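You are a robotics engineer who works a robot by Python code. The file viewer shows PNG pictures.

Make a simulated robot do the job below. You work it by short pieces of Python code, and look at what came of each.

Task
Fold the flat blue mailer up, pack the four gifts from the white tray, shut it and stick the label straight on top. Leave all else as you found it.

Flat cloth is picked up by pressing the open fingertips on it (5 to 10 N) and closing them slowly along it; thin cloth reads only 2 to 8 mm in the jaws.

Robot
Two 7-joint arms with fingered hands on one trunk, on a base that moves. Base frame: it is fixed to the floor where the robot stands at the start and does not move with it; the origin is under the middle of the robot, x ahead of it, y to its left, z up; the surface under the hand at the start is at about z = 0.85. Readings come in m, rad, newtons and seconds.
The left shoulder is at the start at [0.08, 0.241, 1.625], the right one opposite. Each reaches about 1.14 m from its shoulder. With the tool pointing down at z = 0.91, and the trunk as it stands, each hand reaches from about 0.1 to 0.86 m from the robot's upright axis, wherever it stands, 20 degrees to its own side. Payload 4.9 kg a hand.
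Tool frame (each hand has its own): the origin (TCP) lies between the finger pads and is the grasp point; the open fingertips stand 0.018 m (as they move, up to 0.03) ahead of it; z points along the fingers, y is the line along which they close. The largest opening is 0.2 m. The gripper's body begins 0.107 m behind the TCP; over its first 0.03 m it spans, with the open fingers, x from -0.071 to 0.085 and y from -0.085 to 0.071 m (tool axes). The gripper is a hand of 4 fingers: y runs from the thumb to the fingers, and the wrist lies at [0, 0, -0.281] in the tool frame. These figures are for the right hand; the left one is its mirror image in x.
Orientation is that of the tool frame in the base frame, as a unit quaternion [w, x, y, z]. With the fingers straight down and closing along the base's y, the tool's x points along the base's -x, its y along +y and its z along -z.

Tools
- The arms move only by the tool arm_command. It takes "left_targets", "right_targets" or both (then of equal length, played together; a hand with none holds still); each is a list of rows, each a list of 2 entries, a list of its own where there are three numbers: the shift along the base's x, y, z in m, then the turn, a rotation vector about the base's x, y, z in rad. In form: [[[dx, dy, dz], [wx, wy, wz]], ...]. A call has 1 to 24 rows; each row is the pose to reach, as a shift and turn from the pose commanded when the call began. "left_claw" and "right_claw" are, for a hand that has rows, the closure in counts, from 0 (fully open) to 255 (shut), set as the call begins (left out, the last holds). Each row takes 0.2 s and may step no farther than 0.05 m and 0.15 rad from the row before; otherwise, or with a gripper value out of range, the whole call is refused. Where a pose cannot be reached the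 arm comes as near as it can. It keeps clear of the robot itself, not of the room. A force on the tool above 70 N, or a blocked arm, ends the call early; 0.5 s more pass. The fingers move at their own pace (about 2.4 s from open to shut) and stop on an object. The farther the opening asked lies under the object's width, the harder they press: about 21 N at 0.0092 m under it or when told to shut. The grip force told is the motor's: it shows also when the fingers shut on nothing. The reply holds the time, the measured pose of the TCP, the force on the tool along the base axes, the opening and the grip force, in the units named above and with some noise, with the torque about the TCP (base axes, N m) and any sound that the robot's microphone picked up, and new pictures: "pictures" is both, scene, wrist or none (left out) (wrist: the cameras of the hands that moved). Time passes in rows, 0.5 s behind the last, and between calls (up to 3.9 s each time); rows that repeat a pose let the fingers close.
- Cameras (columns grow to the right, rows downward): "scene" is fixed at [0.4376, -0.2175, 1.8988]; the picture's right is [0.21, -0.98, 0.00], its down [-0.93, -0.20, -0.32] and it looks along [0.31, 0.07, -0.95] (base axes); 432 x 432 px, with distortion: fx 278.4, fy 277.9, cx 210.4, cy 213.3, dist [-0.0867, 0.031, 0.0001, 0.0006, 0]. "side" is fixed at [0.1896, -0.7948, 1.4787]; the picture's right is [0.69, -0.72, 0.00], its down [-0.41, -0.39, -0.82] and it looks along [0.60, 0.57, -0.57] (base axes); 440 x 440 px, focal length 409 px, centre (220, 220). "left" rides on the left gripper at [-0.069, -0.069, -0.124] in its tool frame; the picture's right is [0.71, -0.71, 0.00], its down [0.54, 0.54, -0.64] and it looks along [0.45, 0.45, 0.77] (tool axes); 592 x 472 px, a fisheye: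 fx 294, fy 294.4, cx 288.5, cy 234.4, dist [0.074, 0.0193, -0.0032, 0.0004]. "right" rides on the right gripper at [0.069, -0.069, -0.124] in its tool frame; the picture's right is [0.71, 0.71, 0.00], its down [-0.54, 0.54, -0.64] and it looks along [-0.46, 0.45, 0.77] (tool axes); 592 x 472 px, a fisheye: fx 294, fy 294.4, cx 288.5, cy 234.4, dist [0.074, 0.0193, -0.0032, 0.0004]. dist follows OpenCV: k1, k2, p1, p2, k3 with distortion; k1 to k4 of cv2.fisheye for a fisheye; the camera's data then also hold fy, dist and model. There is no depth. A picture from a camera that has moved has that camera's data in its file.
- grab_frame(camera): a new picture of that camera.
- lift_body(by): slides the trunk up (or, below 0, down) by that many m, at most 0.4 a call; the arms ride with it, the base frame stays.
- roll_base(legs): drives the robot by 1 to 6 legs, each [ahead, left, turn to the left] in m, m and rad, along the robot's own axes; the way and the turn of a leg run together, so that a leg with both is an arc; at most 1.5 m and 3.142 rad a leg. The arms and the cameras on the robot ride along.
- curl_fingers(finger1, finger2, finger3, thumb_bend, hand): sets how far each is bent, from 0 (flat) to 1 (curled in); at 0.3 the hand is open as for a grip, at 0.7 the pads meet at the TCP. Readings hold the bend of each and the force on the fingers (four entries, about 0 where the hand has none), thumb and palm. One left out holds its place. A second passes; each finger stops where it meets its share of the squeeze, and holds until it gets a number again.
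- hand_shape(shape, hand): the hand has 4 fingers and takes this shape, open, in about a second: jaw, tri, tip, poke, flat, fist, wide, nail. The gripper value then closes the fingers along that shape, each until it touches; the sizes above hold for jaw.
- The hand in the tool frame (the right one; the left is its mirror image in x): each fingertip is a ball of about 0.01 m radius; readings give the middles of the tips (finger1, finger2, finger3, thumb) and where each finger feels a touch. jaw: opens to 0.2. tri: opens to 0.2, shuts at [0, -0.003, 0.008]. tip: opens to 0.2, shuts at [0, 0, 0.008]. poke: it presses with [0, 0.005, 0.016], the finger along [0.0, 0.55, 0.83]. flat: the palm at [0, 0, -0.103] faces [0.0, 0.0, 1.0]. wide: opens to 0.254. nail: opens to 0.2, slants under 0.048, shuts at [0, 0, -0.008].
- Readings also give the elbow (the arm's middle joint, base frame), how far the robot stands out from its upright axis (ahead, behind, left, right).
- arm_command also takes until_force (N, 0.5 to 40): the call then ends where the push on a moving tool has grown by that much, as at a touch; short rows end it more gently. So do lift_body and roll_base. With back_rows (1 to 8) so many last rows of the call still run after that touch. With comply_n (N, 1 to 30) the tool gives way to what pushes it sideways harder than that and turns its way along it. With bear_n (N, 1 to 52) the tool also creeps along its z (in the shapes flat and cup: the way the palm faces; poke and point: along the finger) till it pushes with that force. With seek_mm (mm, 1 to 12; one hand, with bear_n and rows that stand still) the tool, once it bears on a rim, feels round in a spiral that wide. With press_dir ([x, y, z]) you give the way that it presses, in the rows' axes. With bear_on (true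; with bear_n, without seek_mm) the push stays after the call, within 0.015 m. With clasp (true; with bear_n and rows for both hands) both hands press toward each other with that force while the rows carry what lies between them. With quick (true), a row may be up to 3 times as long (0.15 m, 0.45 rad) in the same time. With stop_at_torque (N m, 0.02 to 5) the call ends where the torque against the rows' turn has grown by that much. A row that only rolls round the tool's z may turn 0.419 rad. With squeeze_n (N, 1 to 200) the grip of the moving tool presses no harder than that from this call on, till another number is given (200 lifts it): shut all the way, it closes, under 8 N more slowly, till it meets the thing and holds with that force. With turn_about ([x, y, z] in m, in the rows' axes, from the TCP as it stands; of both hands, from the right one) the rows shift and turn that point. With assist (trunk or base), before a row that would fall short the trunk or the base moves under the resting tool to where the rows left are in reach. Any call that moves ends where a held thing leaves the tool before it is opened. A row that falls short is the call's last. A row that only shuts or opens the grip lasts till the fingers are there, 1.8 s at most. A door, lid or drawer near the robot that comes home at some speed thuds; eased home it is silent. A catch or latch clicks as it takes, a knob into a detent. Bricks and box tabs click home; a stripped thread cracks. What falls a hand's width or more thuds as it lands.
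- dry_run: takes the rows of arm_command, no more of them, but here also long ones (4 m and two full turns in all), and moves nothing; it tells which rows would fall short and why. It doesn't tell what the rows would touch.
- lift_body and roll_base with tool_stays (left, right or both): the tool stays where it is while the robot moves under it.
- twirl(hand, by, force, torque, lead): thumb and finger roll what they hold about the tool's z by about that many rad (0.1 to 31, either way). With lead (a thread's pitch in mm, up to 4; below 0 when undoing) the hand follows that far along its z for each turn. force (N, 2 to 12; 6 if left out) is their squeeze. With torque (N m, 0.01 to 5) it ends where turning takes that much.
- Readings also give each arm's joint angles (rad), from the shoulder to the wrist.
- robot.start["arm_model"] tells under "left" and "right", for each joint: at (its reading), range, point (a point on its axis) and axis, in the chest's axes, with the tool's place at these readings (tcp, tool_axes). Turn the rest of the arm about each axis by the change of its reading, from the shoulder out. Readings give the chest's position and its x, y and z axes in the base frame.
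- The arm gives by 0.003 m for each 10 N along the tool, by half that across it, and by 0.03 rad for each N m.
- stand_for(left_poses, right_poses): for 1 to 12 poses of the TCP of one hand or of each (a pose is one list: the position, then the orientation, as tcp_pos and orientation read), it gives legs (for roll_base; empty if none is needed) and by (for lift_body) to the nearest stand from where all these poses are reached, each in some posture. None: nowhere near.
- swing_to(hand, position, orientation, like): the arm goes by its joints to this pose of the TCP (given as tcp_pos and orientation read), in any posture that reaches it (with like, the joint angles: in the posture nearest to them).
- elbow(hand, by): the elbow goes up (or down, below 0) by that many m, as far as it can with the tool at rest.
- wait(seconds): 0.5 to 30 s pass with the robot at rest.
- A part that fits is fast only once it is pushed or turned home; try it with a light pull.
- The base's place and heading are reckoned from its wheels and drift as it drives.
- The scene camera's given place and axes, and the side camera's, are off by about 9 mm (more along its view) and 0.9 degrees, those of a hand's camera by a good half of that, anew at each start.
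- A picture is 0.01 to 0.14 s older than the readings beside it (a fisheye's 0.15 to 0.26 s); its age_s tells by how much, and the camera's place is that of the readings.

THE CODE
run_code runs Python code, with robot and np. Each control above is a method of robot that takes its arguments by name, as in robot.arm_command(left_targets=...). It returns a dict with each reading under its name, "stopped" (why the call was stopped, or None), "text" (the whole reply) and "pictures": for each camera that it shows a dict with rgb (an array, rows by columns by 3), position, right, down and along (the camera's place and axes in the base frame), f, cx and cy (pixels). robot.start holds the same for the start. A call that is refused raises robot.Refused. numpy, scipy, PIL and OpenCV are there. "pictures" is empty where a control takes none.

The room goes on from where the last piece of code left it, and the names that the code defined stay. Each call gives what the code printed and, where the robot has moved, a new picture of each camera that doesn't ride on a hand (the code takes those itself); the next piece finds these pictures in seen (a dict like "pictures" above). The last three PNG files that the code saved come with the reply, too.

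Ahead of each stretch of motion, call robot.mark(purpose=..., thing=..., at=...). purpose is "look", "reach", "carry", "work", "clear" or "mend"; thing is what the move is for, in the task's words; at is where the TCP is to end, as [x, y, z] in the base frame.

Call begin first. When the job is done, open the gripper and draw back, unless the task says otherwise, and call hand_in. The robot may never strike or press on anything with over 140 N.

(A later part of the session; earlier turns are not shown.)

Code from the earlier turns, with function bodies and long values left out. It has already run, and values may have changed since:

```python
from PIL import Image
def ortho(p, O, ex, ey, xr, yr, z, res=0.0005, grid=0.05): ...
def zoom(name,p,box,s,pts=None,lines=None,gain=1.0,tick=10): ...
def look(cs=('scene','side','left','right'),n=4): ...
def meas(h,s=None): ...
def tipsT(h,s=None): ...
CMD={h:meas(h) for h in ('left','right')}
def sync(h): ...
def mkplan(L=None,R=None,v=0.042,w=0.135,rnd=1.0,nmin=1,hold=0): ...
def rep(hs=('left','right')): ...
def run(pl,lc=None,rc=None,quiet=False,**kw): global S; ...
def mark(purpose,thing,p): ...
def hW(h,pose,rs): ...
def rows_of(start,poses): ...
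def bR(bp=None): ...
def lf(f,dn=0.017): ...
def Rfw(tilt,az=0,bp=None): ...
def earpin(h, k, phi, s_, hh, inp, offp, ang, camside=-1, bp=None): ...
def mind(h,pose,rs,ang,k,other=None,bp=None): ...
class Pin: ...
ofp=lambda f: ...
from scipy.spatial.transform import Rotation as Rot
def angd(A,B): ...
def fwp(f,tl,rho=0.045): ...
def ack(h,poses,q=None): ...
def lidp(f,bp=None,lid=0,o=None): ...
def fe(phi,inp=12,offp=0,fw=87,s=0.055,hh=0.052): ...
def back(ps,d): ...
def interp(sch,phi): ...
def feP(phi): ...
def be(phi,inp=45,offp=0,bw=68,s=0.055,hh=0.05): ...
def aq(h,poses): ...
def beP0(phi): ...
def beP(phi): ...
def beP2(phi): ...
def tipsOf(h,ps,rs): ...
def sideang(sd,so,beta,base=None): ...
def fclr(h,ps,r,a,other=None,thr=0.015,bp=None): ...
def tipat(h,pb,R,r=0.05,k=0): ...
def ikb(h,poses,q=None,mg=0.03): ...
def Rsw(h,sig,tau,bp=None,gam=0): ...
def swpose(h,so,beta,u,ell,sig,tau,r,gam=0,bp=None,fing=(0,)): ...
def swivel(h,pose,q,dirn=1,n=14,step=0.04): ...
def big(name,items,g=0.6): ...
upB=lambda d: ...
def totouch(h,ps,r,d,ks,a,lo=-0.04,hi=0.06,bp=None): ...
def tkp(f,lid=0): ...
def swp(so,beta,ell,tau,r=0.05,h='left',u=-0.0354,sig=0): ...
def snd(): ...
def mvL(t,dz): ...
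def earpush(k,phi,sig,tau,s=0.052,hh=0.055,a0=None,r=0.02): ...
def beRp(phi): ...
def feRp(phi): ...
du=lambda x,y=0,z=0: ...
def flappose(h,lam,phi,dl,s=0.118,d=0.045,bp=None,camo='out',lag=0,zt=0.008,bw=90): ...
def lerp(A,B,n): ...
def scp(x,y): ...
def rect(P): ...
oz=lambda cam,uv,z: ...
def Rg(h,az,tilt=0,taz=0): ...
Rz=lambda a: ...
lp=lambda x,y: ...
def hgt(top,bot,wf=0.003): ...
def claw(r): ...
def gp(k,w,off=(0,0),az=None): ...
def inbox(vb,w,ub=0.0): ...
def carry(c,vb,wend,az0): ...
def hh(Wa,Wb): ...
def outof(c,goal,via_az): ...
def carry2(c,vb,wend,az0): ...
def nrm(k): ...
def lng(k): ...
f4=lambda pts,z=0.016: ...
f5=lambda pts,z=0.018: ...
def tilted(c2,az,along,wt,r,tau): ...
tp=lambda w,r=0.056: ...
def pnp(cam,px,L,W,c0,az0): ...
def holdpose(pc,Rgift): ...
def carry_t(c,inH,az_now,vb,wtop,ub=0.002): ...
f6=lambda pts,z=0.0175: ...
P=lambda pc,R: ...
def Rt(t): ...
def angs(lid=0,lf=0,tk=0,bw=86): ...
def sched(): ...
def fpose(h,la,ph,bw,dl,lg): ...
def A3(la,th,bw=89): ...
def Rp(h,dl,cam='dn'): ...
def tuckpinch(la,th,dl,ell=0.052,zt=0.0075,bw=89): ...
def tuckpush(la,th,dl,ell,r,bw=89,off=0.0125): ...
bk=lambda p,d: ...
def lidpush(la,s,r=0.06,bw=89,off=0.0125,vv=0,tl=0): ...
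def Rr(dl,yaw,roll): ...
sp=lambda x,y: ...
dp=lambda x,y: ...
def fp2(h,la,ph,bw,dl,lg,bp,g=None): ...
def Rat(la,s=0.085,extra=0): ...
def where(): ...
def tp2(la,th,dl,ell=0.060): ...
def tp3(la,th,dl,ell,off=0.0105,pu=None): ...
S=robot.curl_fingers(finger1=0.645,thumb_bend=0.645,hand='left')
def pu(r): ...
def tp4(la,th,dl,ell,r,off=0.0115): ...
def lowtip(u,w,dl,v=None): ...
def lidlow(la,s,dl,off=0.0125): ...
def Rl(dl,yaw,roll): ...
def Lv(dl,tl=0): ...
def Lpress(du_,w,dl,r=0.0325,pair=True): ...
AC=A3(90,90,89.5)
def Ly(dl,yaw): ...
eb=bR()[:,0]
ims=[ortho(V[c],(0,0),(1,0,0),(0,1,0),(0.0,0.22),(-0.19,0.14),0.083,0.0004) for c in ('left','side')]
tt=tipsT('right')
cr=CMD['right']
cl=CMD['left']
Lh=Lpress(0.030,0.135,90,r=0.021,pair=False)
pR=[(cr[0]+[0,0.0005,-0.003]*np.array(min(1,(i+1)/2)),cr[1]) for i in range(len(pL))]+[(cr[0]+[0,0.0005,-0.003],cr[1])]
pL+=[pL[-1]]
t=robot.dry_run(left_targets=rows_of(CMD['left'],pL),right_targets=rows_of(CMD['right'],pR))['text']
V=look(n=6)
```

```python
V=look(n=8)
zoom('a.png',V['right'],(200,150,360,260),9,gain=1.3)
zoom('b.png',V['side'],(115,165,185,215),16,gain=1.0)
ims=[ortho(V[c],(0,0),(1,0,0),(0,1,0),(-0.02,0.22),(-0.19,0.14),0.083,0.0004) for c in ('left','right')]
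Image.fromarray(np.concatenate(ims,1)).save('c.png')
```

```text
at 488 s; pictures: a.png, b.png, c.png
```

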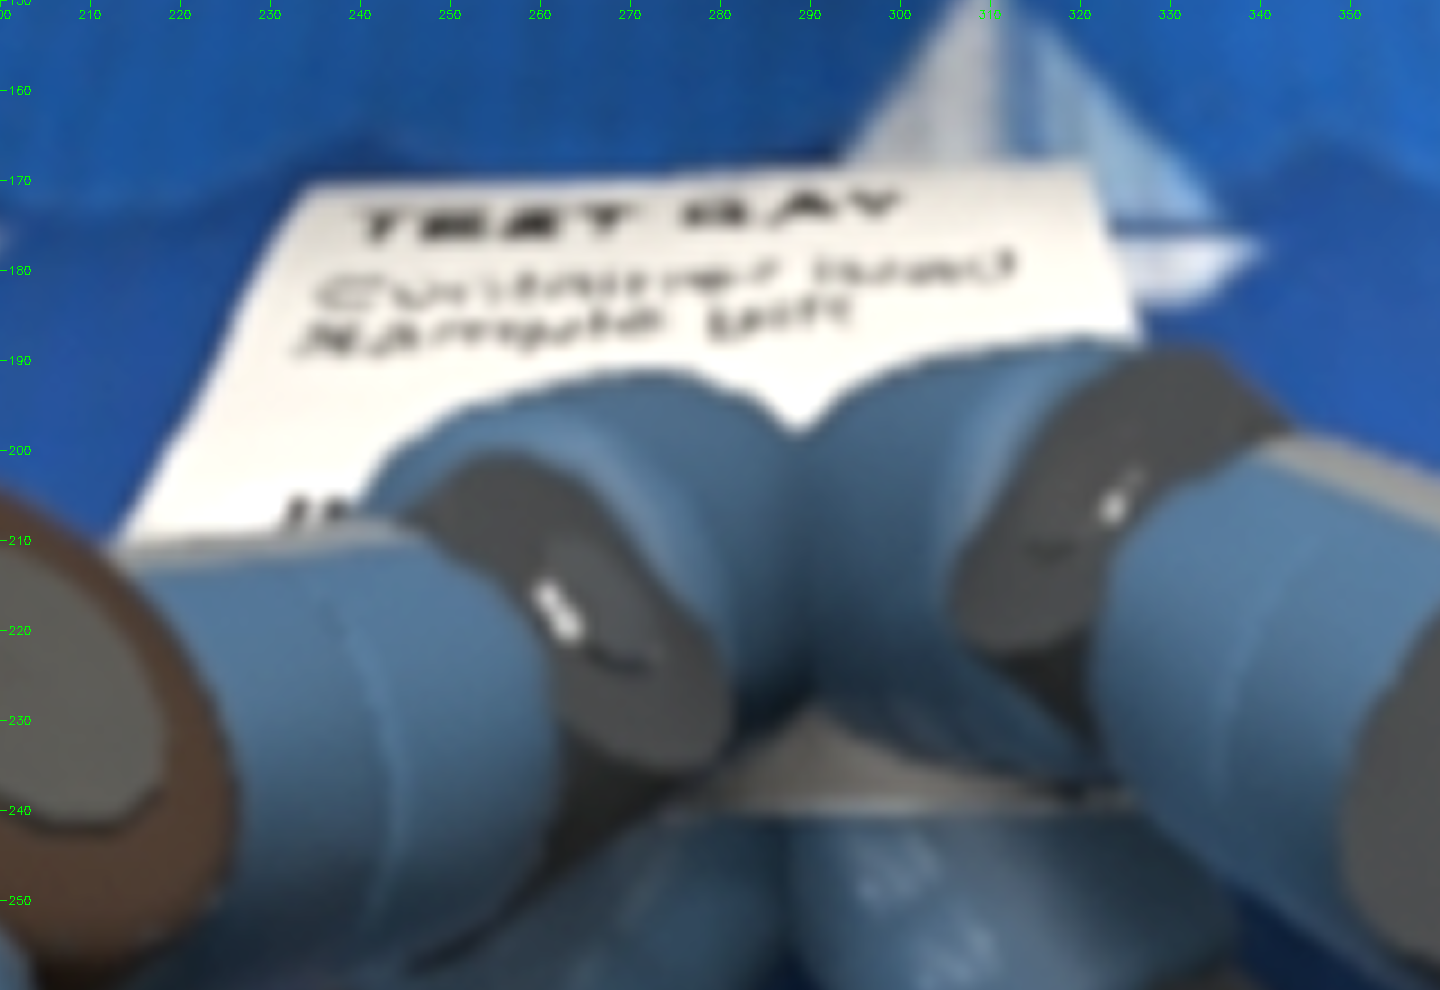

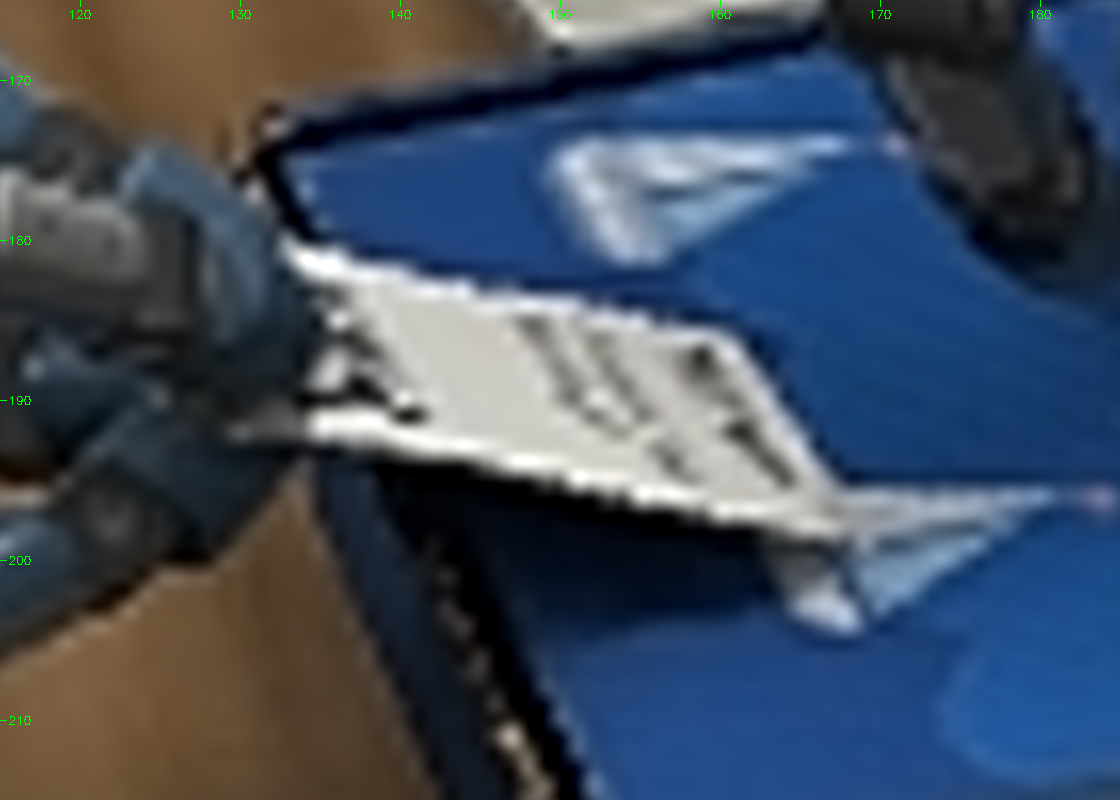

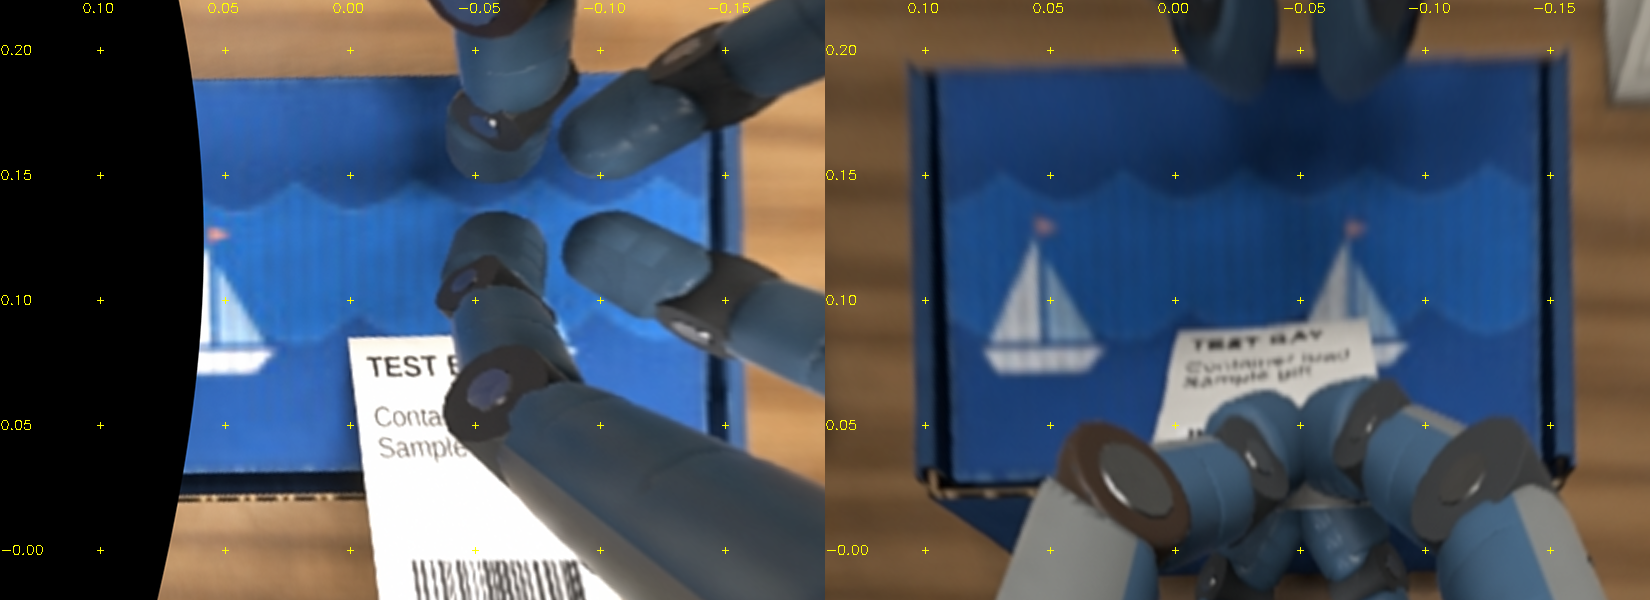

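```python
BP=np.array([0.1085,-0.026,0.9]); AC=A3(91.5,90,89.5)
sync('right'); sync('left'); cr=CMD['right']
y0=np.degrees(np.arctan2(cr[1][1,2],cr[1][0,2])); print(y0)
def Rq(dl): return Rz(-0.3)@Rot.from_rotvec(Rz(y0)@np.array([0,np.radians(dl-15.7),0])).as_matrix()@cr[1]
vv=-0.0535
wr=[(np.array([-0.008,-0.0485,0.138]),Rq(16)),(np.array([0.03,-0.051,0.141]),Rq(18)),(np.array([0.062,vv,0.141]),Rq(21)),(np.array([0.0665,vv,0.134]),Rq(23)),(np.array([0.0635,vv,0.124]),Rq(26)),(np.array([0.0605,vv,0.1155]),Rq(28))]
pR=mkplan(R=wr[:3],v=0.018)['right']+wr[3:]
WL=hW('left',meas('left'),[0.021]*4)
for ps in pR: print(ps[0].round(4),fclr('right',ps,0.012,AC,other=WL,thr=0.012))
print(fclr('right',pR[-1],0.021,AC,other=hW('left',Lpress(0.030,0.093,90,r=0.021,pair=False),[0.021]*4),thr=0.012))
t=robot.dry_run(right_targets=rows_of(CMD['right'],pR))['text']; assert 'every row' in t
mark('mend','label',pR[-1][0])
run({'right':pR})
V=look(n=6)
big('a.png',[('side',(100,120,260,270),6),('right',(150,100,420,330),3.4)],0.7)
ims=[ortho(V[c],(0,0),(1,0,0),(0,1,0),(0,0.22),(-0.19,0.14),0.083,0.0004) for c in ('left','right')]
Image.fromarray(np.concatenate(ims,1)).save('c.png')
```

```text
1.158020715899716
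[-0.0016 -0.0489  0.1369] {}
[ 0.0137 -0.0499  0.1397] {}
[ 0.0298 -0.051   0.1406] {}
[ 0.0459 -0.0522  0.141 ] {'other': 36}
[ 0.062  -0.0535  0.141 ] {'other': 21}
[ 0.0665 -0.0535  0.134 ] {'other': 19}
[ 0.0635 -0.0535  0.124 ] {'other': 25}
[ 0.0605 -0.0535  0.1155] {'f2:fw': 9, 'f2:lid': 11, 'f2:tk': 12, 'f3:fw': 9, 'f3:lid': 11, 'f3:tk': 12, 'other': 31}
{'f2:fw': 4, 'f2:lid': 5, 'f2:tk': 7, 'f3:fw': 4, 'f3:lid': 5, 'f3:tk': 7, 'other': 11}
R p [ 0.0605 -0.0515  0.1161] z [ 0.88  0.01 -0.47] F [-0.   0.3 -0.2] w 0.005 g 10.4 ff [0.1, 10.5, 5.2, 0.0, 0.0, 0.0] q [1.07, 0.57, -2.16, 2.09, -0.56, -1.37, -2.65]
t 490.2 stopped: None ["right joints allow a turn about the tool's z of: [5.934, -1.571]"]
at 490 s; pictures: scene, side, a.png, c.png
```

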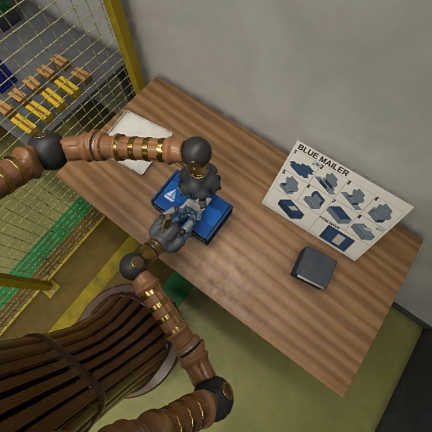

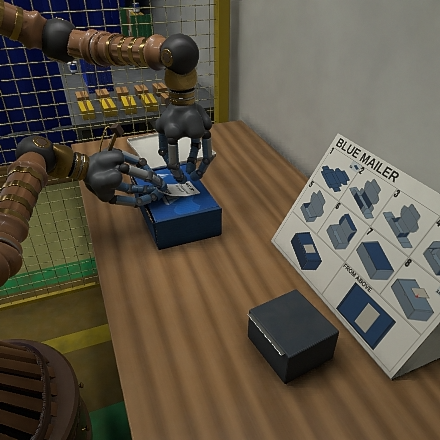

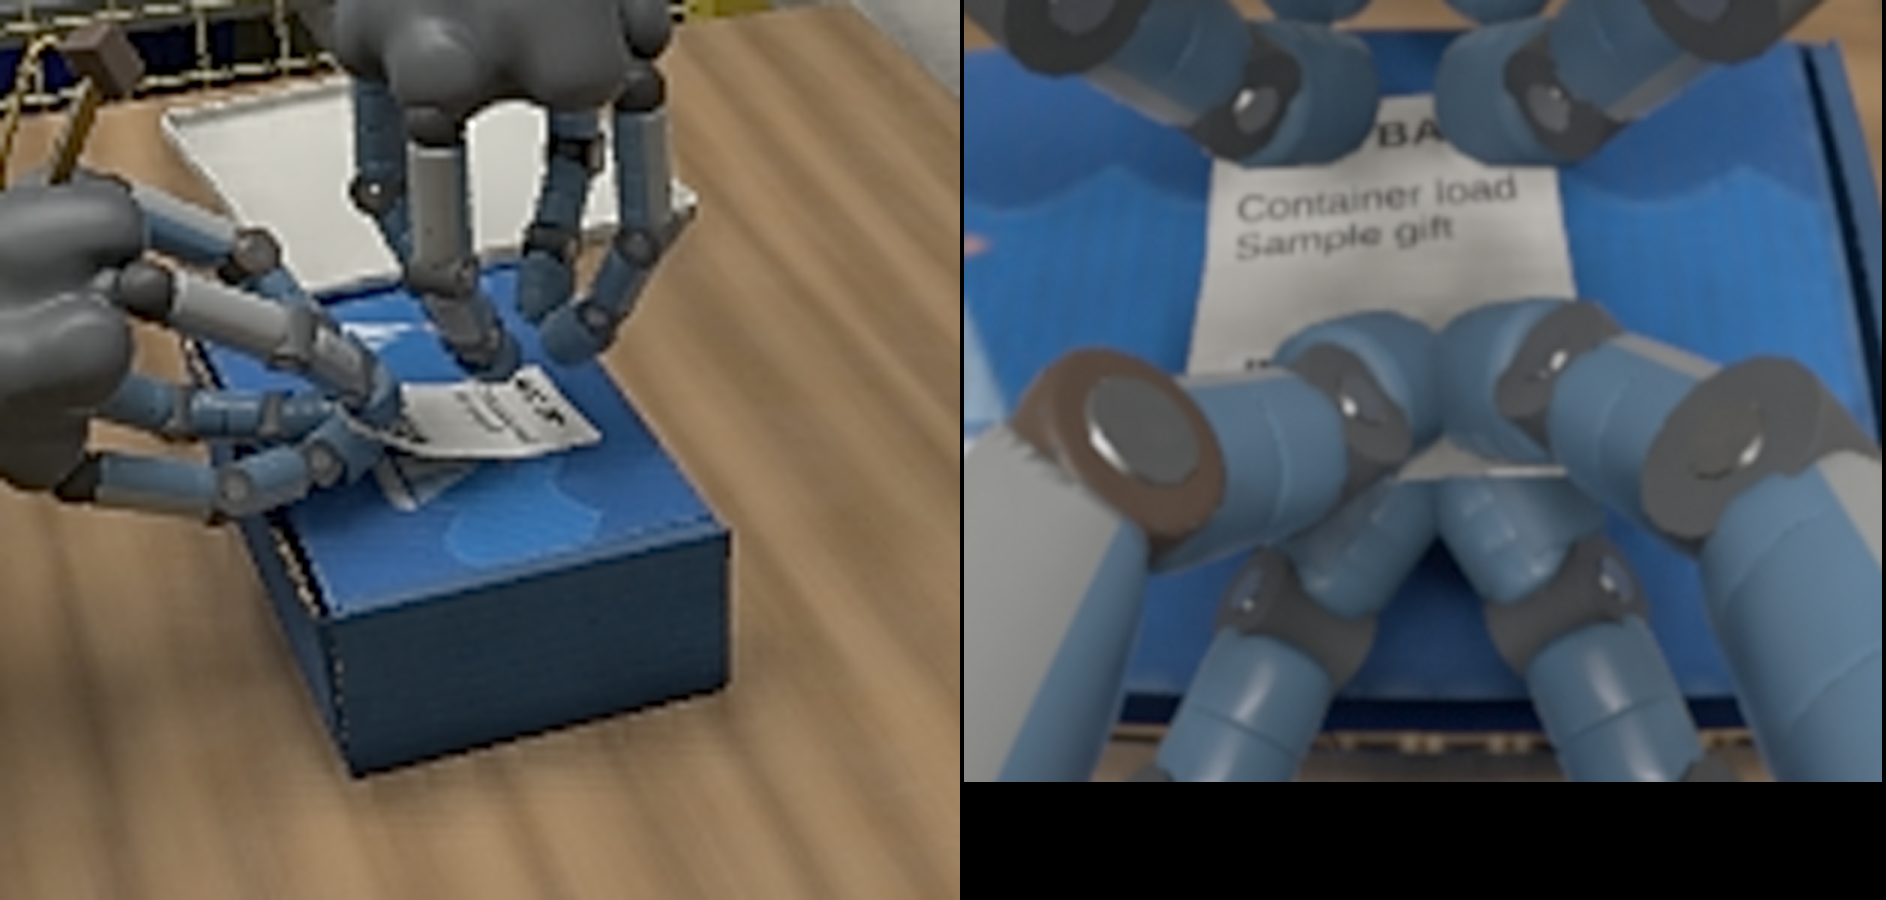

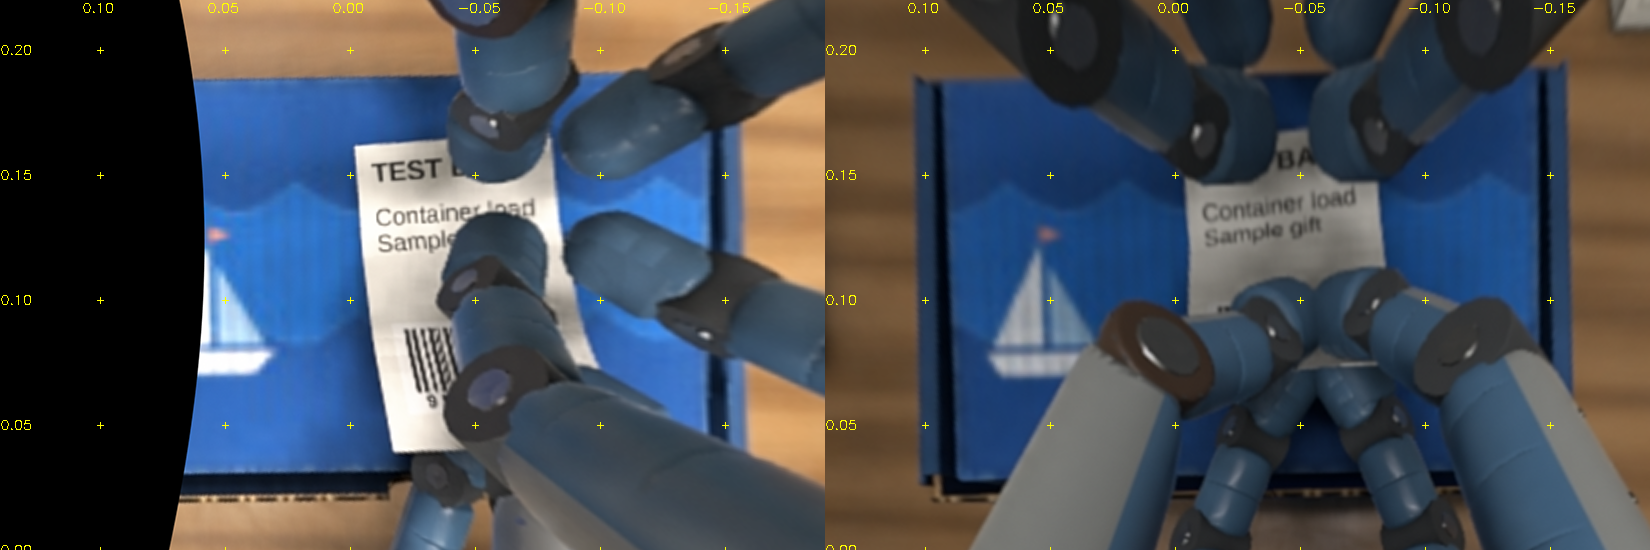

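```python
sync('right'); sync('left'); cr=CMD['right']; cl=CMD['left']
tl=tipsT('left'); print(tl.round(4)); ctr=tl.mean(0)
goal=np.array([0.1405,-0.0445,0.0895]); d=goal-ctr
pL=[(cl[0]+np.r_[d[:2]*min(1,f*2),d[2]*f],cl[1]) for f in (0.2,0.4,0.58,0.72,0.82,0.9,0.96,1,1,1)]
pR=[(cr[0]+[0.0006,-0.0003,0],Rz(-1.0)@cr[1])]+[(cr[0]+[0.0012,-0.0006,0],Rz(-2.0)@cr[1])]*9
t=robot.dry_run(left_targets=rows_of(CMD['left'],pL),right_targets=rows_of(CMD['right'],pR))['text']; assert 'every row' in t
mark('work','label',pL[-1][0])
run({'left':pL,'right':pR})
print(tipsT('left').round(4))
V=look(n=6)
big('a.png',[('side',(100,120,260,270),6),('right',(150,100,420,330),3.4)],0.7)
ims=[ortho(V[c],(0,0),(1,0,0),(0,1,0),(0,0.22),(-0.19,0.14),0.083,0.0004) for c in ('left','right')]
Image.fromarray(np.concatenate(ims,1)).save('c.png')
```

```text
[[ 0.1254 -0.0325  0.1324]
 [ 0.1258 -0.0621  0.1329]
 [ 0.1555 -0.0608  0.1331]
 [ 0.1547 -0.0305  0.1332]]
L p [ 0.1417 -0.0437  0.1034] z [ 0.01 -0.01 -1.  ] F [ 2.1 -1.3 12.8] w 0.0206 g 0.1 ff [1.0, 0.9, 2.3, 0.0, 8.7, 0.0] q [0.32, 1.03, -1.43, 1.44, 1.01, -1.61, -1.27]
R p [ 0.0614 -0.0531  0.1165] z [ 0.88 -0.02 -0.47] F [-0.3  1.2 -0.2] w 0.0053 g 10.2 ff [0.0, 11.8, 5.7, 0.0, 0.1, 0.0] q [1.08, 0.54, -2.15, 2.08, -0.58, -1.39, -2.66]
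t 492.7 stopped: None ["left joints allow a turn about the tool's z of: [1.745, -4.887]", "right joints allow a turn about the tool's z of: [5.934, -1.571]"]
[[ 0.1269 -0.03    0.0947]
 [ 0.1277 -0.0585  0.0952]
 [ 0.1566 -0.0585  0.0957]
 [ 0.1541 -0.0301  0.0954]]
at 493 s; pictures: scene, side, a.png, c.png
```

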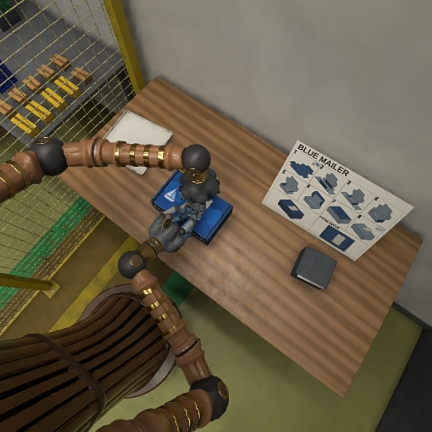

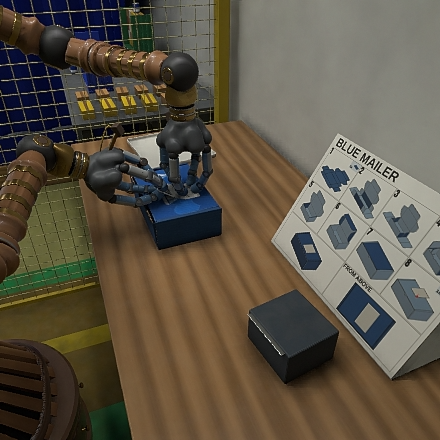

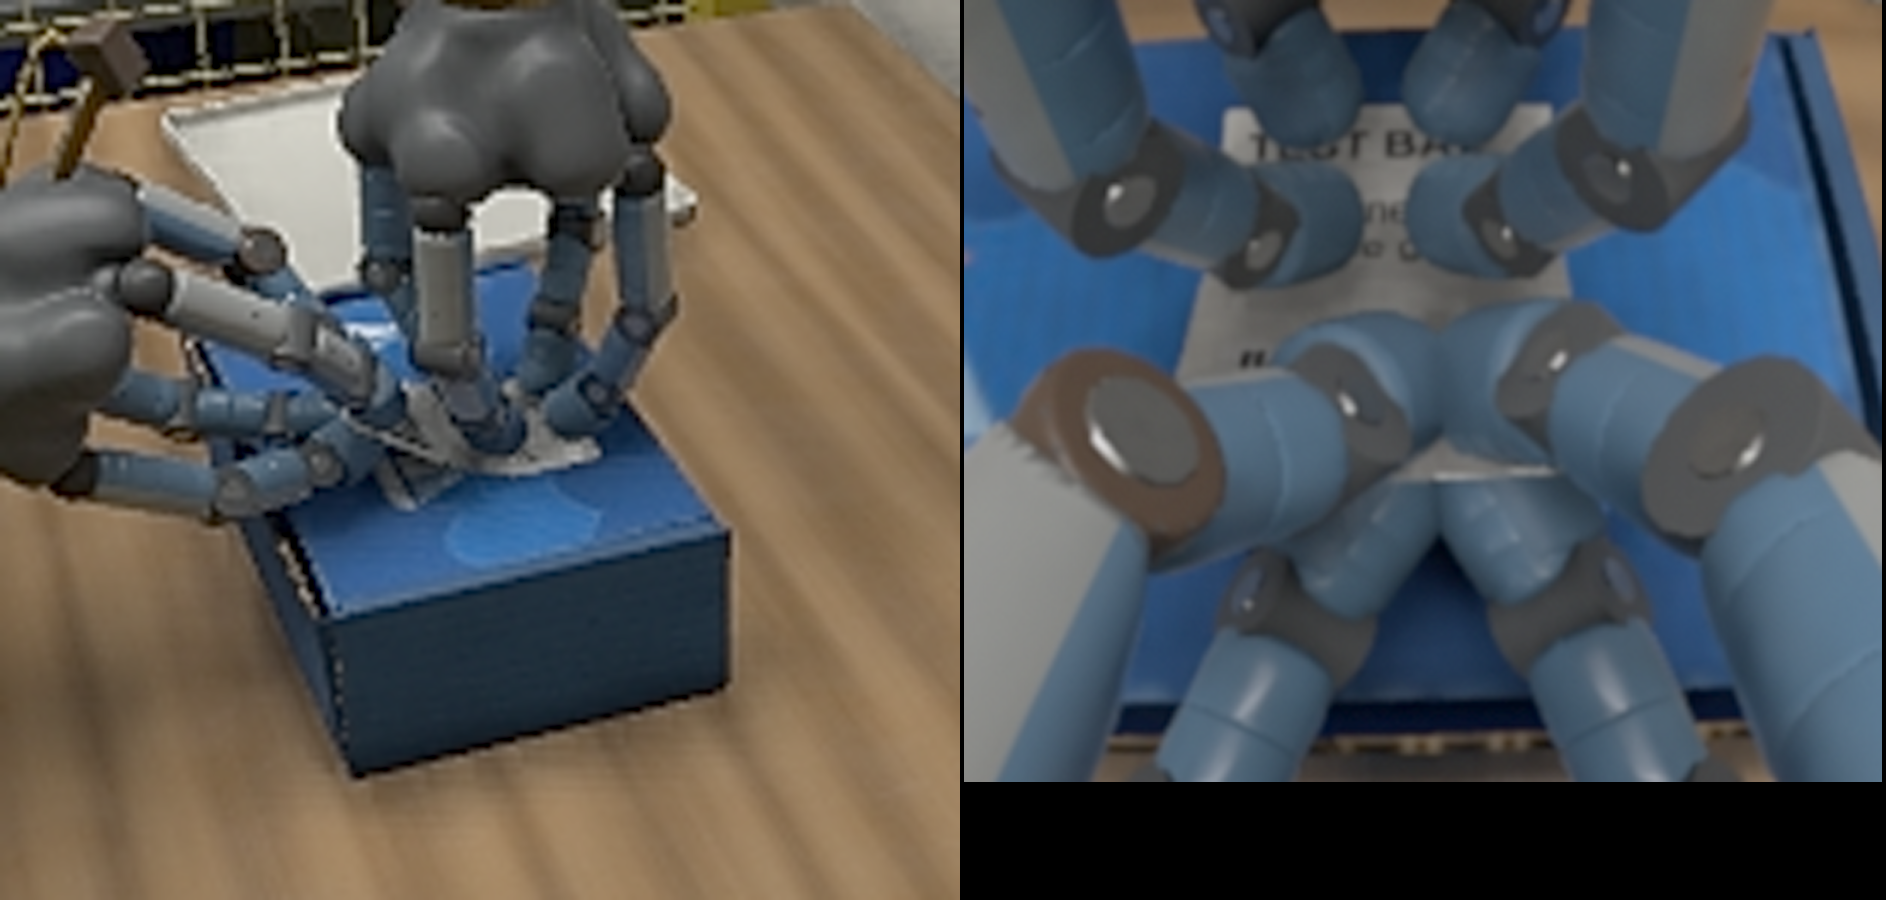

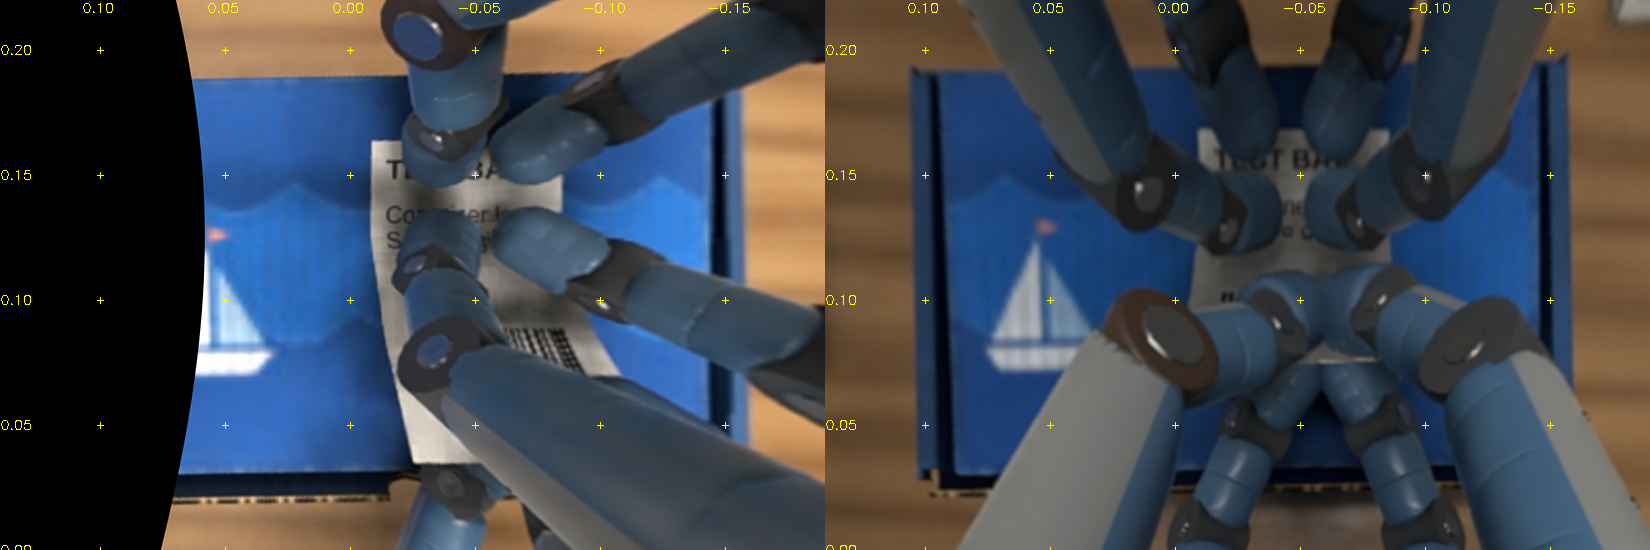

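```python
cr=CMD['right']
mark('clear','label',cr[0])
run({'right':[(cr[0],cr[1])]*2},rc=claw(0.021)); rep(('left',))
print(S['right_fingertips'],S['right_bend'],S.get('right_touch'))
V=look(n=6)
big('a.png',[('side',(120,160,220,230),9),('right',(150,100,420,330),3.4)],0.7)
ims=[ortho(V[c],(0,0),(1,0,0),(0,1,0),(0,0.22),(-0.19,0.14),0.083,0.0004) for c in ('left','right')]
Image.fromarray(np.concatenate(ims,1)).save('c.png')
```

```text
R p [ 0.0613 -0.0536  0.1168] z [ 0.88 -0.02 -0.47] F [-0.4  0.4  0.6] w 0.0241 g 0.1 ff [0.0, 0.1, 0.0, 0.1, 0.0, 0.0] q [1.08, 0.54, -2.15, 2.08, -0.58, -1.39, -2.66]
t 494.6 stopped: None ["right joints allow a turn about the tool's z of: [5.934, -1.571]"]
L p [ 0.1406 -0.0431  0.1037] z [ 0.01 -0.01 -1.  ] F [-1.2 -0.5 12.1] w 0.0229 g 0.0 ff [1.2, 1.2, 3.0, 0.0, 6.6, 0.1] q [0.32, 1.03, -1.43, 1.44, 1.01, -1.62, -1.27]
t 494.6 stopped: None ["right joints allow a turn about the tool's z of: [5.934, -1.571]"]
[[0.0211, 0.0002, 0.0079], [0.0023, 0.0259, 0.0105], [-0.0245, -0.0002, 0.0078], [0.0001, -0.0209, 0.008]] [0.66, 0.63, 0.64, 0.66] None
at 495 s; pictures: scene, side, a.png, c.png
```

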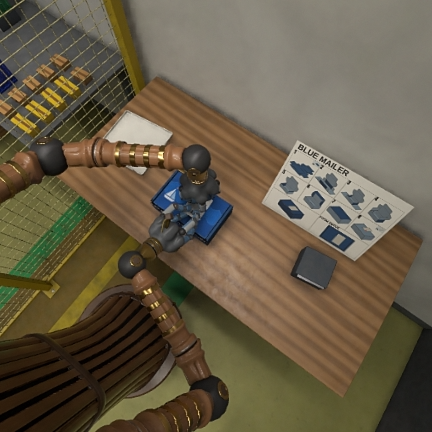

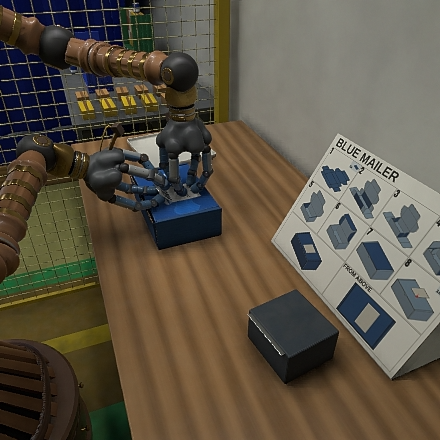

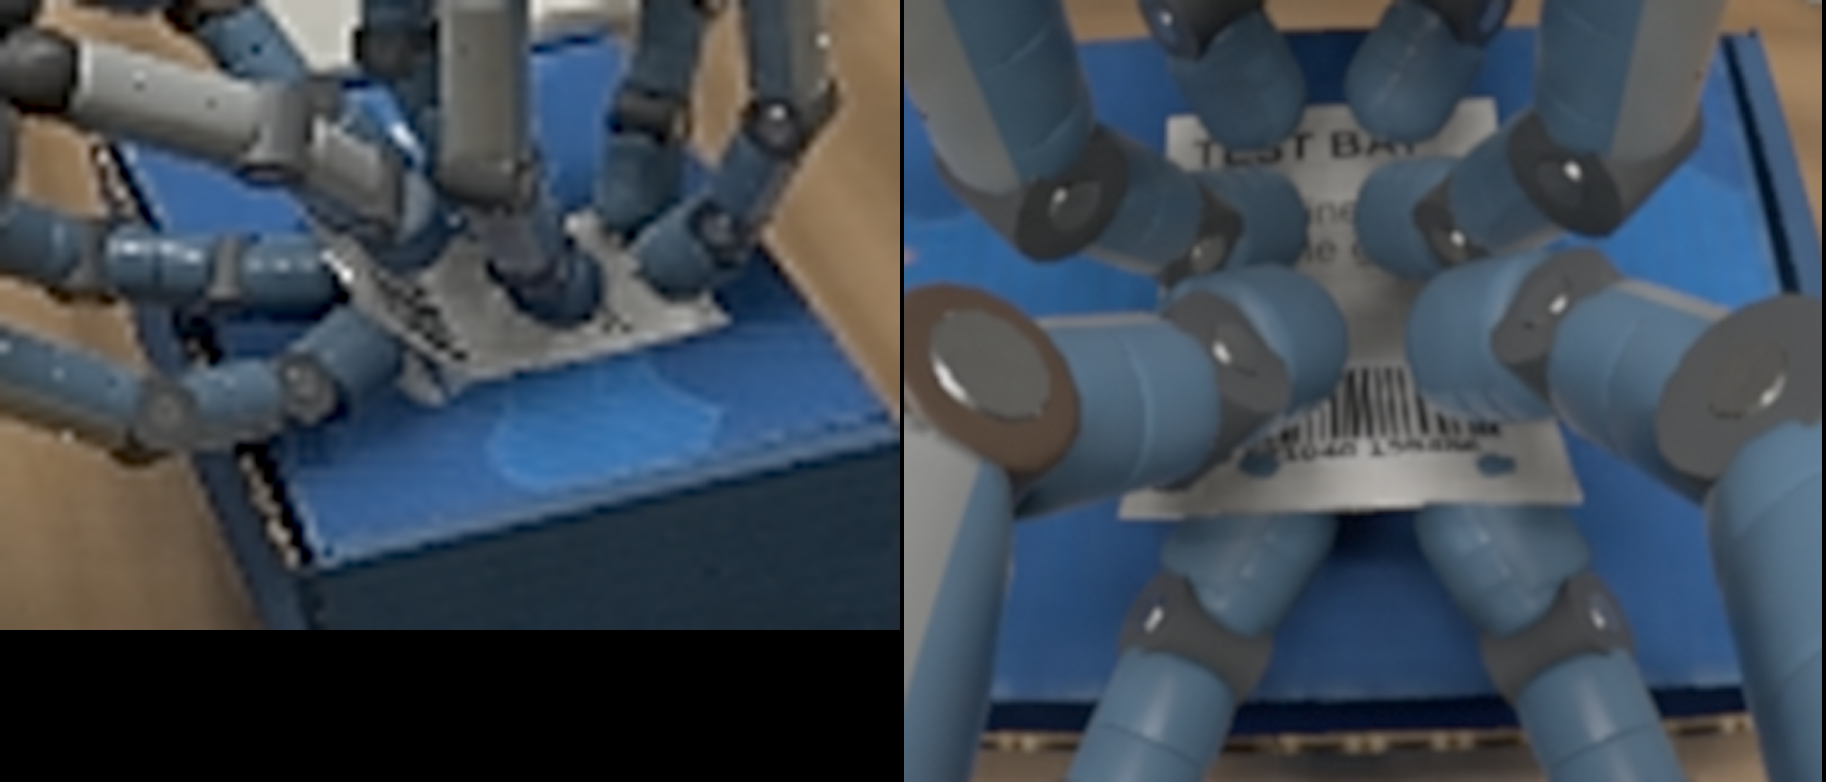

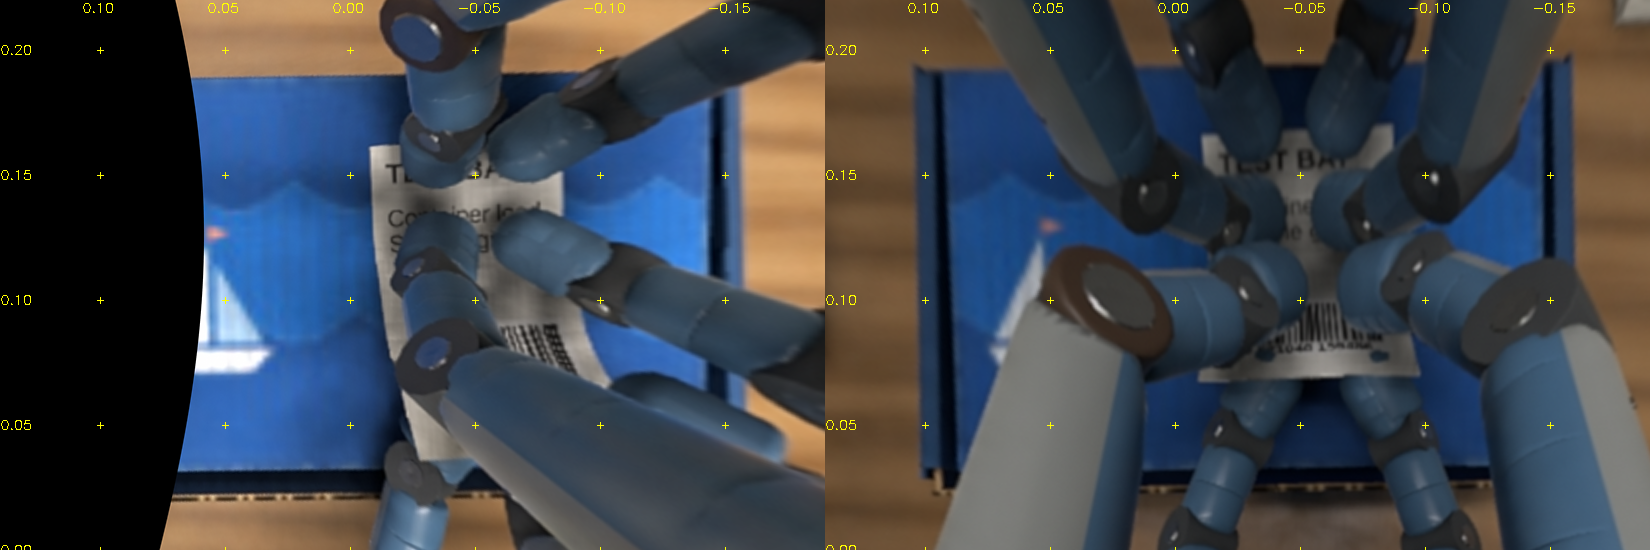

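```python
cr=CMD['right']; cl=CMD['left']; eb=bR()[:,0]
pR=[(cr[0]-a*eb+[0,0,b],cr[1]) for a,b in [(0.002,0.001),(0.006,0.002),(0.013,0.0025),(0.022,0.003),(0.033,0.003),(0.046,0.004)]]
pL=[(cl[0]+[0,0,-0.001],Rz(-2.7*f)@cl[1]) for f in (0.33,0.67,1,1,1,1)]
print([min(fclr('right',ps,0.025,AC,thr=0.05).values()) for ps in pR])
t=robot.dry_run(left_targets=rows_of(CMD['left'],pL),right_targets=rows_of(CMD['right'],pR))['text']; assert 'every row' in t
mark('clear','label',pR[-1][0])
run({'left':pL,'right':pR},until_force=6)
print(S['right_fingertips'],S.get('right_touch'),S['left_moment'])
V=look(n=6)
big('a.png',[('side',(120,160,220,230),9),('right',(150,70,420,300),3.4)],0.7)
ims=[ortho(V[c],(0,0),(1,0,0),(0,1,0),(0,0.22),(-0.19,0.14),0.083,0.0004) for c in ('left','right')]
Image.fromarray(np.concatenate(ims,1)).save('c.png')
```

```text
[4, 4, 4, 5, 4, 6]
L p [ 0.1429 -0.0439  0.1053] z [ 0.01 -0.   -1.  ] F [-0.2 -1.   3.6] w 0.0213 g 0.1 ff [0.0, 0.1, 0.1, 0.1, 4.0, 0.1] q [0.32, 1.04, -1.43, 1.44, 1.01, -1.62, -1.29]
R p [ 0.0566 -0.0552  0.1174] z [ 0.88 -0.02 -0.47] F [0.5 0.4 0.8] w 0.022 g 0.1 ff [0.1, 0.0, 0.1, 0.0, 0.0, 0.0] q [1.08, 0.55, -2.16, 2.1, -0.58, -1.4, -2.66]
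t 495.8 stopped: stopped in row 3 (left hand): the force on the tool changed by as much as was asked; the commanded pose now lies on the row's line, as far along as the tool got ["left joints allow a turn about the tool's z of: [1.745, -4.887]", "right joints allow a turn about the tool's z of: [5.934, -1.571]", "stopped in row 3 (left hand): the force on the tool changed by as much as was asked; the commanded pose now lies on the row's line, as far along as the tool got"]
[[0.0211, 0.0002, 0.0079], [0.0009, 0.0204, 0.0086], [-0.0204, -0.0004, 0.0077], [0.0001, -0.0209, 0.008]] None [0.0, -0.08, -0.03]
at 496 s; pictures: scene, side, a.png, c.png
```

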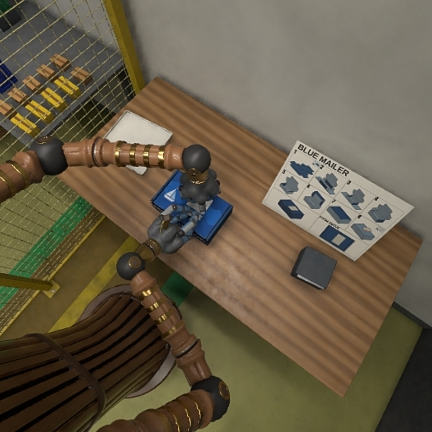

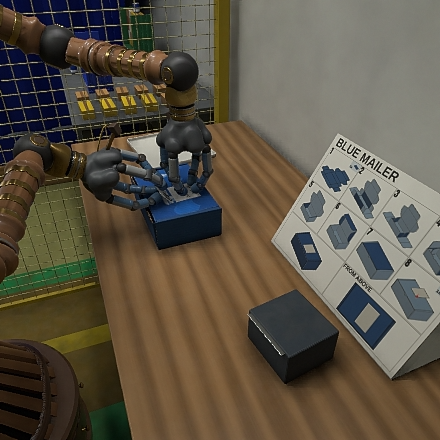

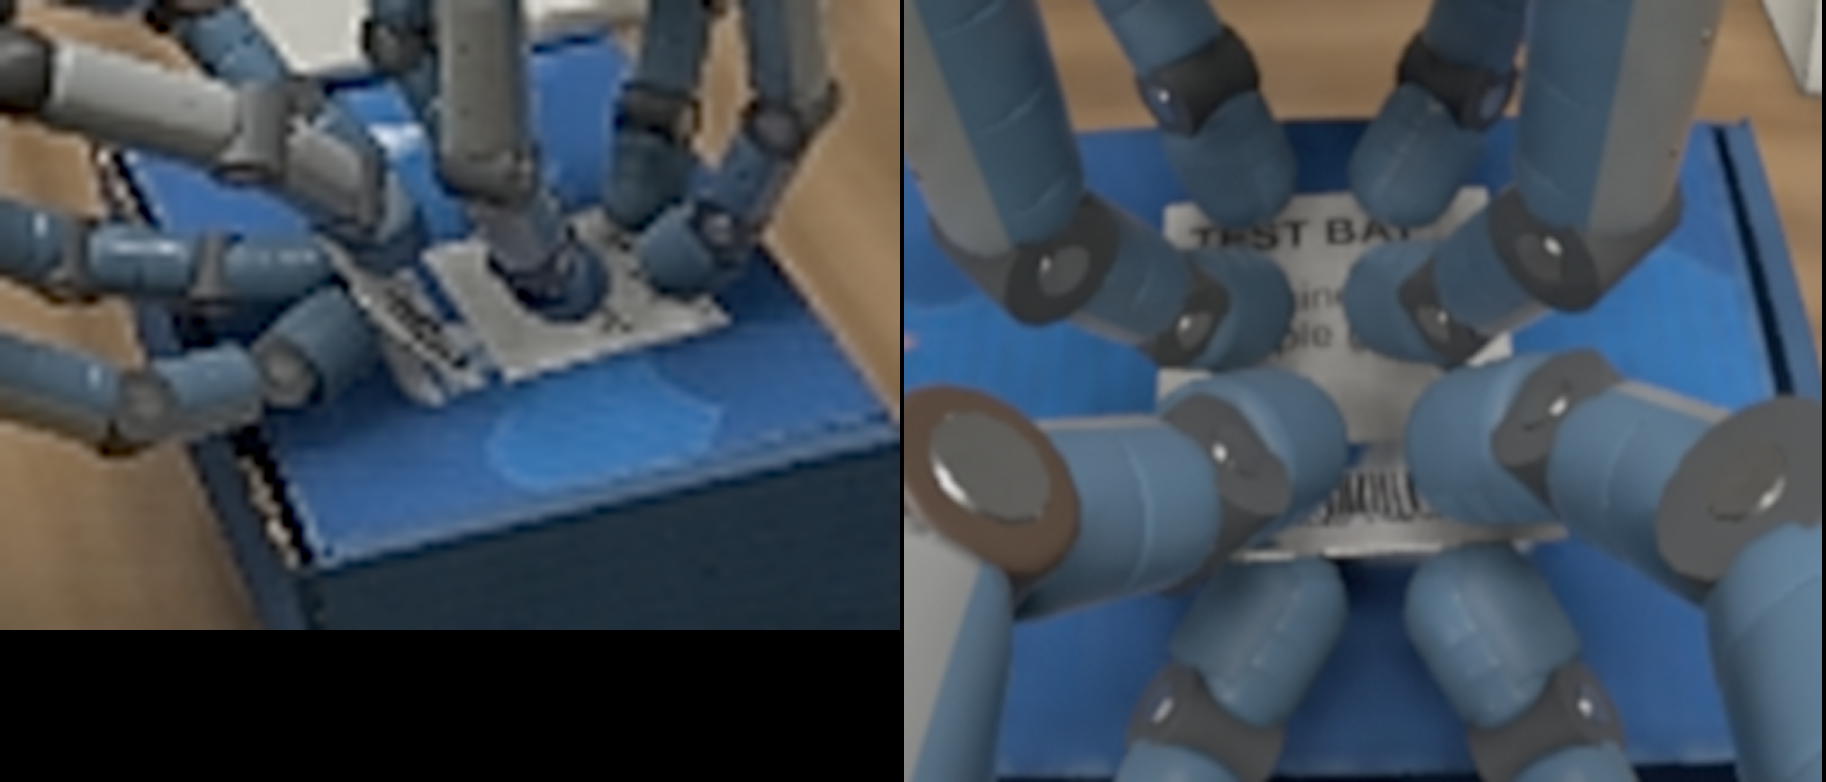

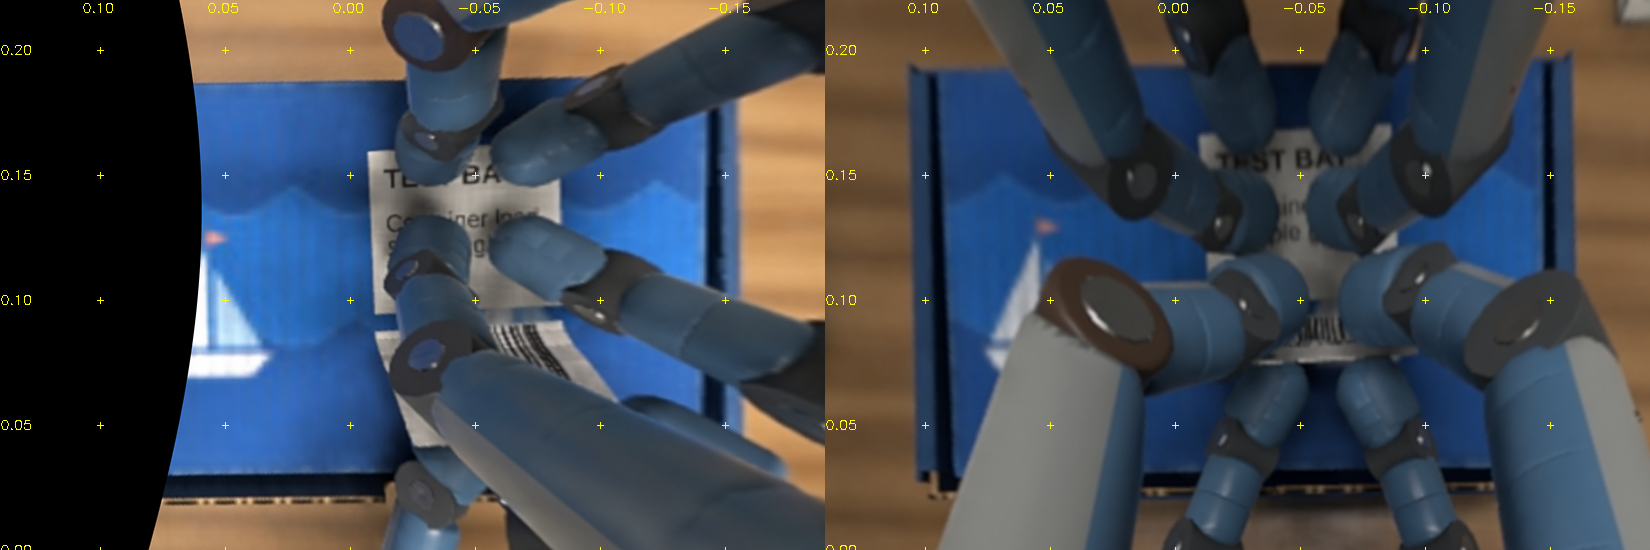

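```python
cr=CMD['right']; eb=bR()[:,0]
pR=[(cr[0]-a*eb+[0,0,b],cr[1]) for a,b in [(0.005,0.0),(0.012,0.0005),(0.022,0.001),(0.035,0.002),(0.05,0.004)]]
t=robot.dry_run(right_targets=rows_of(CMD['right'],pR))['text']; assert 'every row' in t
mark('clear','label',pR[-1][0])
run({'right':pR},until_force=4); rep(('left',))
V=look(n=6)
big('a.png',[('side',(120,160,220,230),9),('right',(150,70,420,300),3.4)],0.7)
ims=[ortho(V[c],(0,0),(1,0,0),(0,1,0),(0,0.22),(-0.19,0.14),0.083,0.0004) for c in ('left','right')]
Image.fromarray(np.concatenate(ims,1)).save('c.png')
```

```text
R p [ 0.0075 -0.0565  0.1206] z [ 0.88 -0.01 -0.47] F [ 0.4 -0.2  0.4] w 0.022 g 0.1 ff [0.0, 0.0, 0.1, 0.0, 0.0, 0.1] q [1.06, 0.61, -2.28, 2.17, -0.61, -1.52, -2.56]
t 498.2 stopped: None ["right joints allow a turn about the tool's z of: [5.76, -1.745]"]
L p [ 0.1413 -0.0444  0.1041] z [ 0.01 -0.01 -1.  ] F [-0.1  0.6  0.4] w 0.0222 g 0.0 ff [0.1, 0.0, 0.2, 0.0, 0.0, 0.0] q [0.32, 1.04, -1.43, 1.44, 1.01, -1.62, -1.29]
t 498.2 stopped: None ["right joints allow a turn about the tool's z of: [5.76, -1.745]"]
at 498 s; pictures: scene, side, a.png, c.png
```

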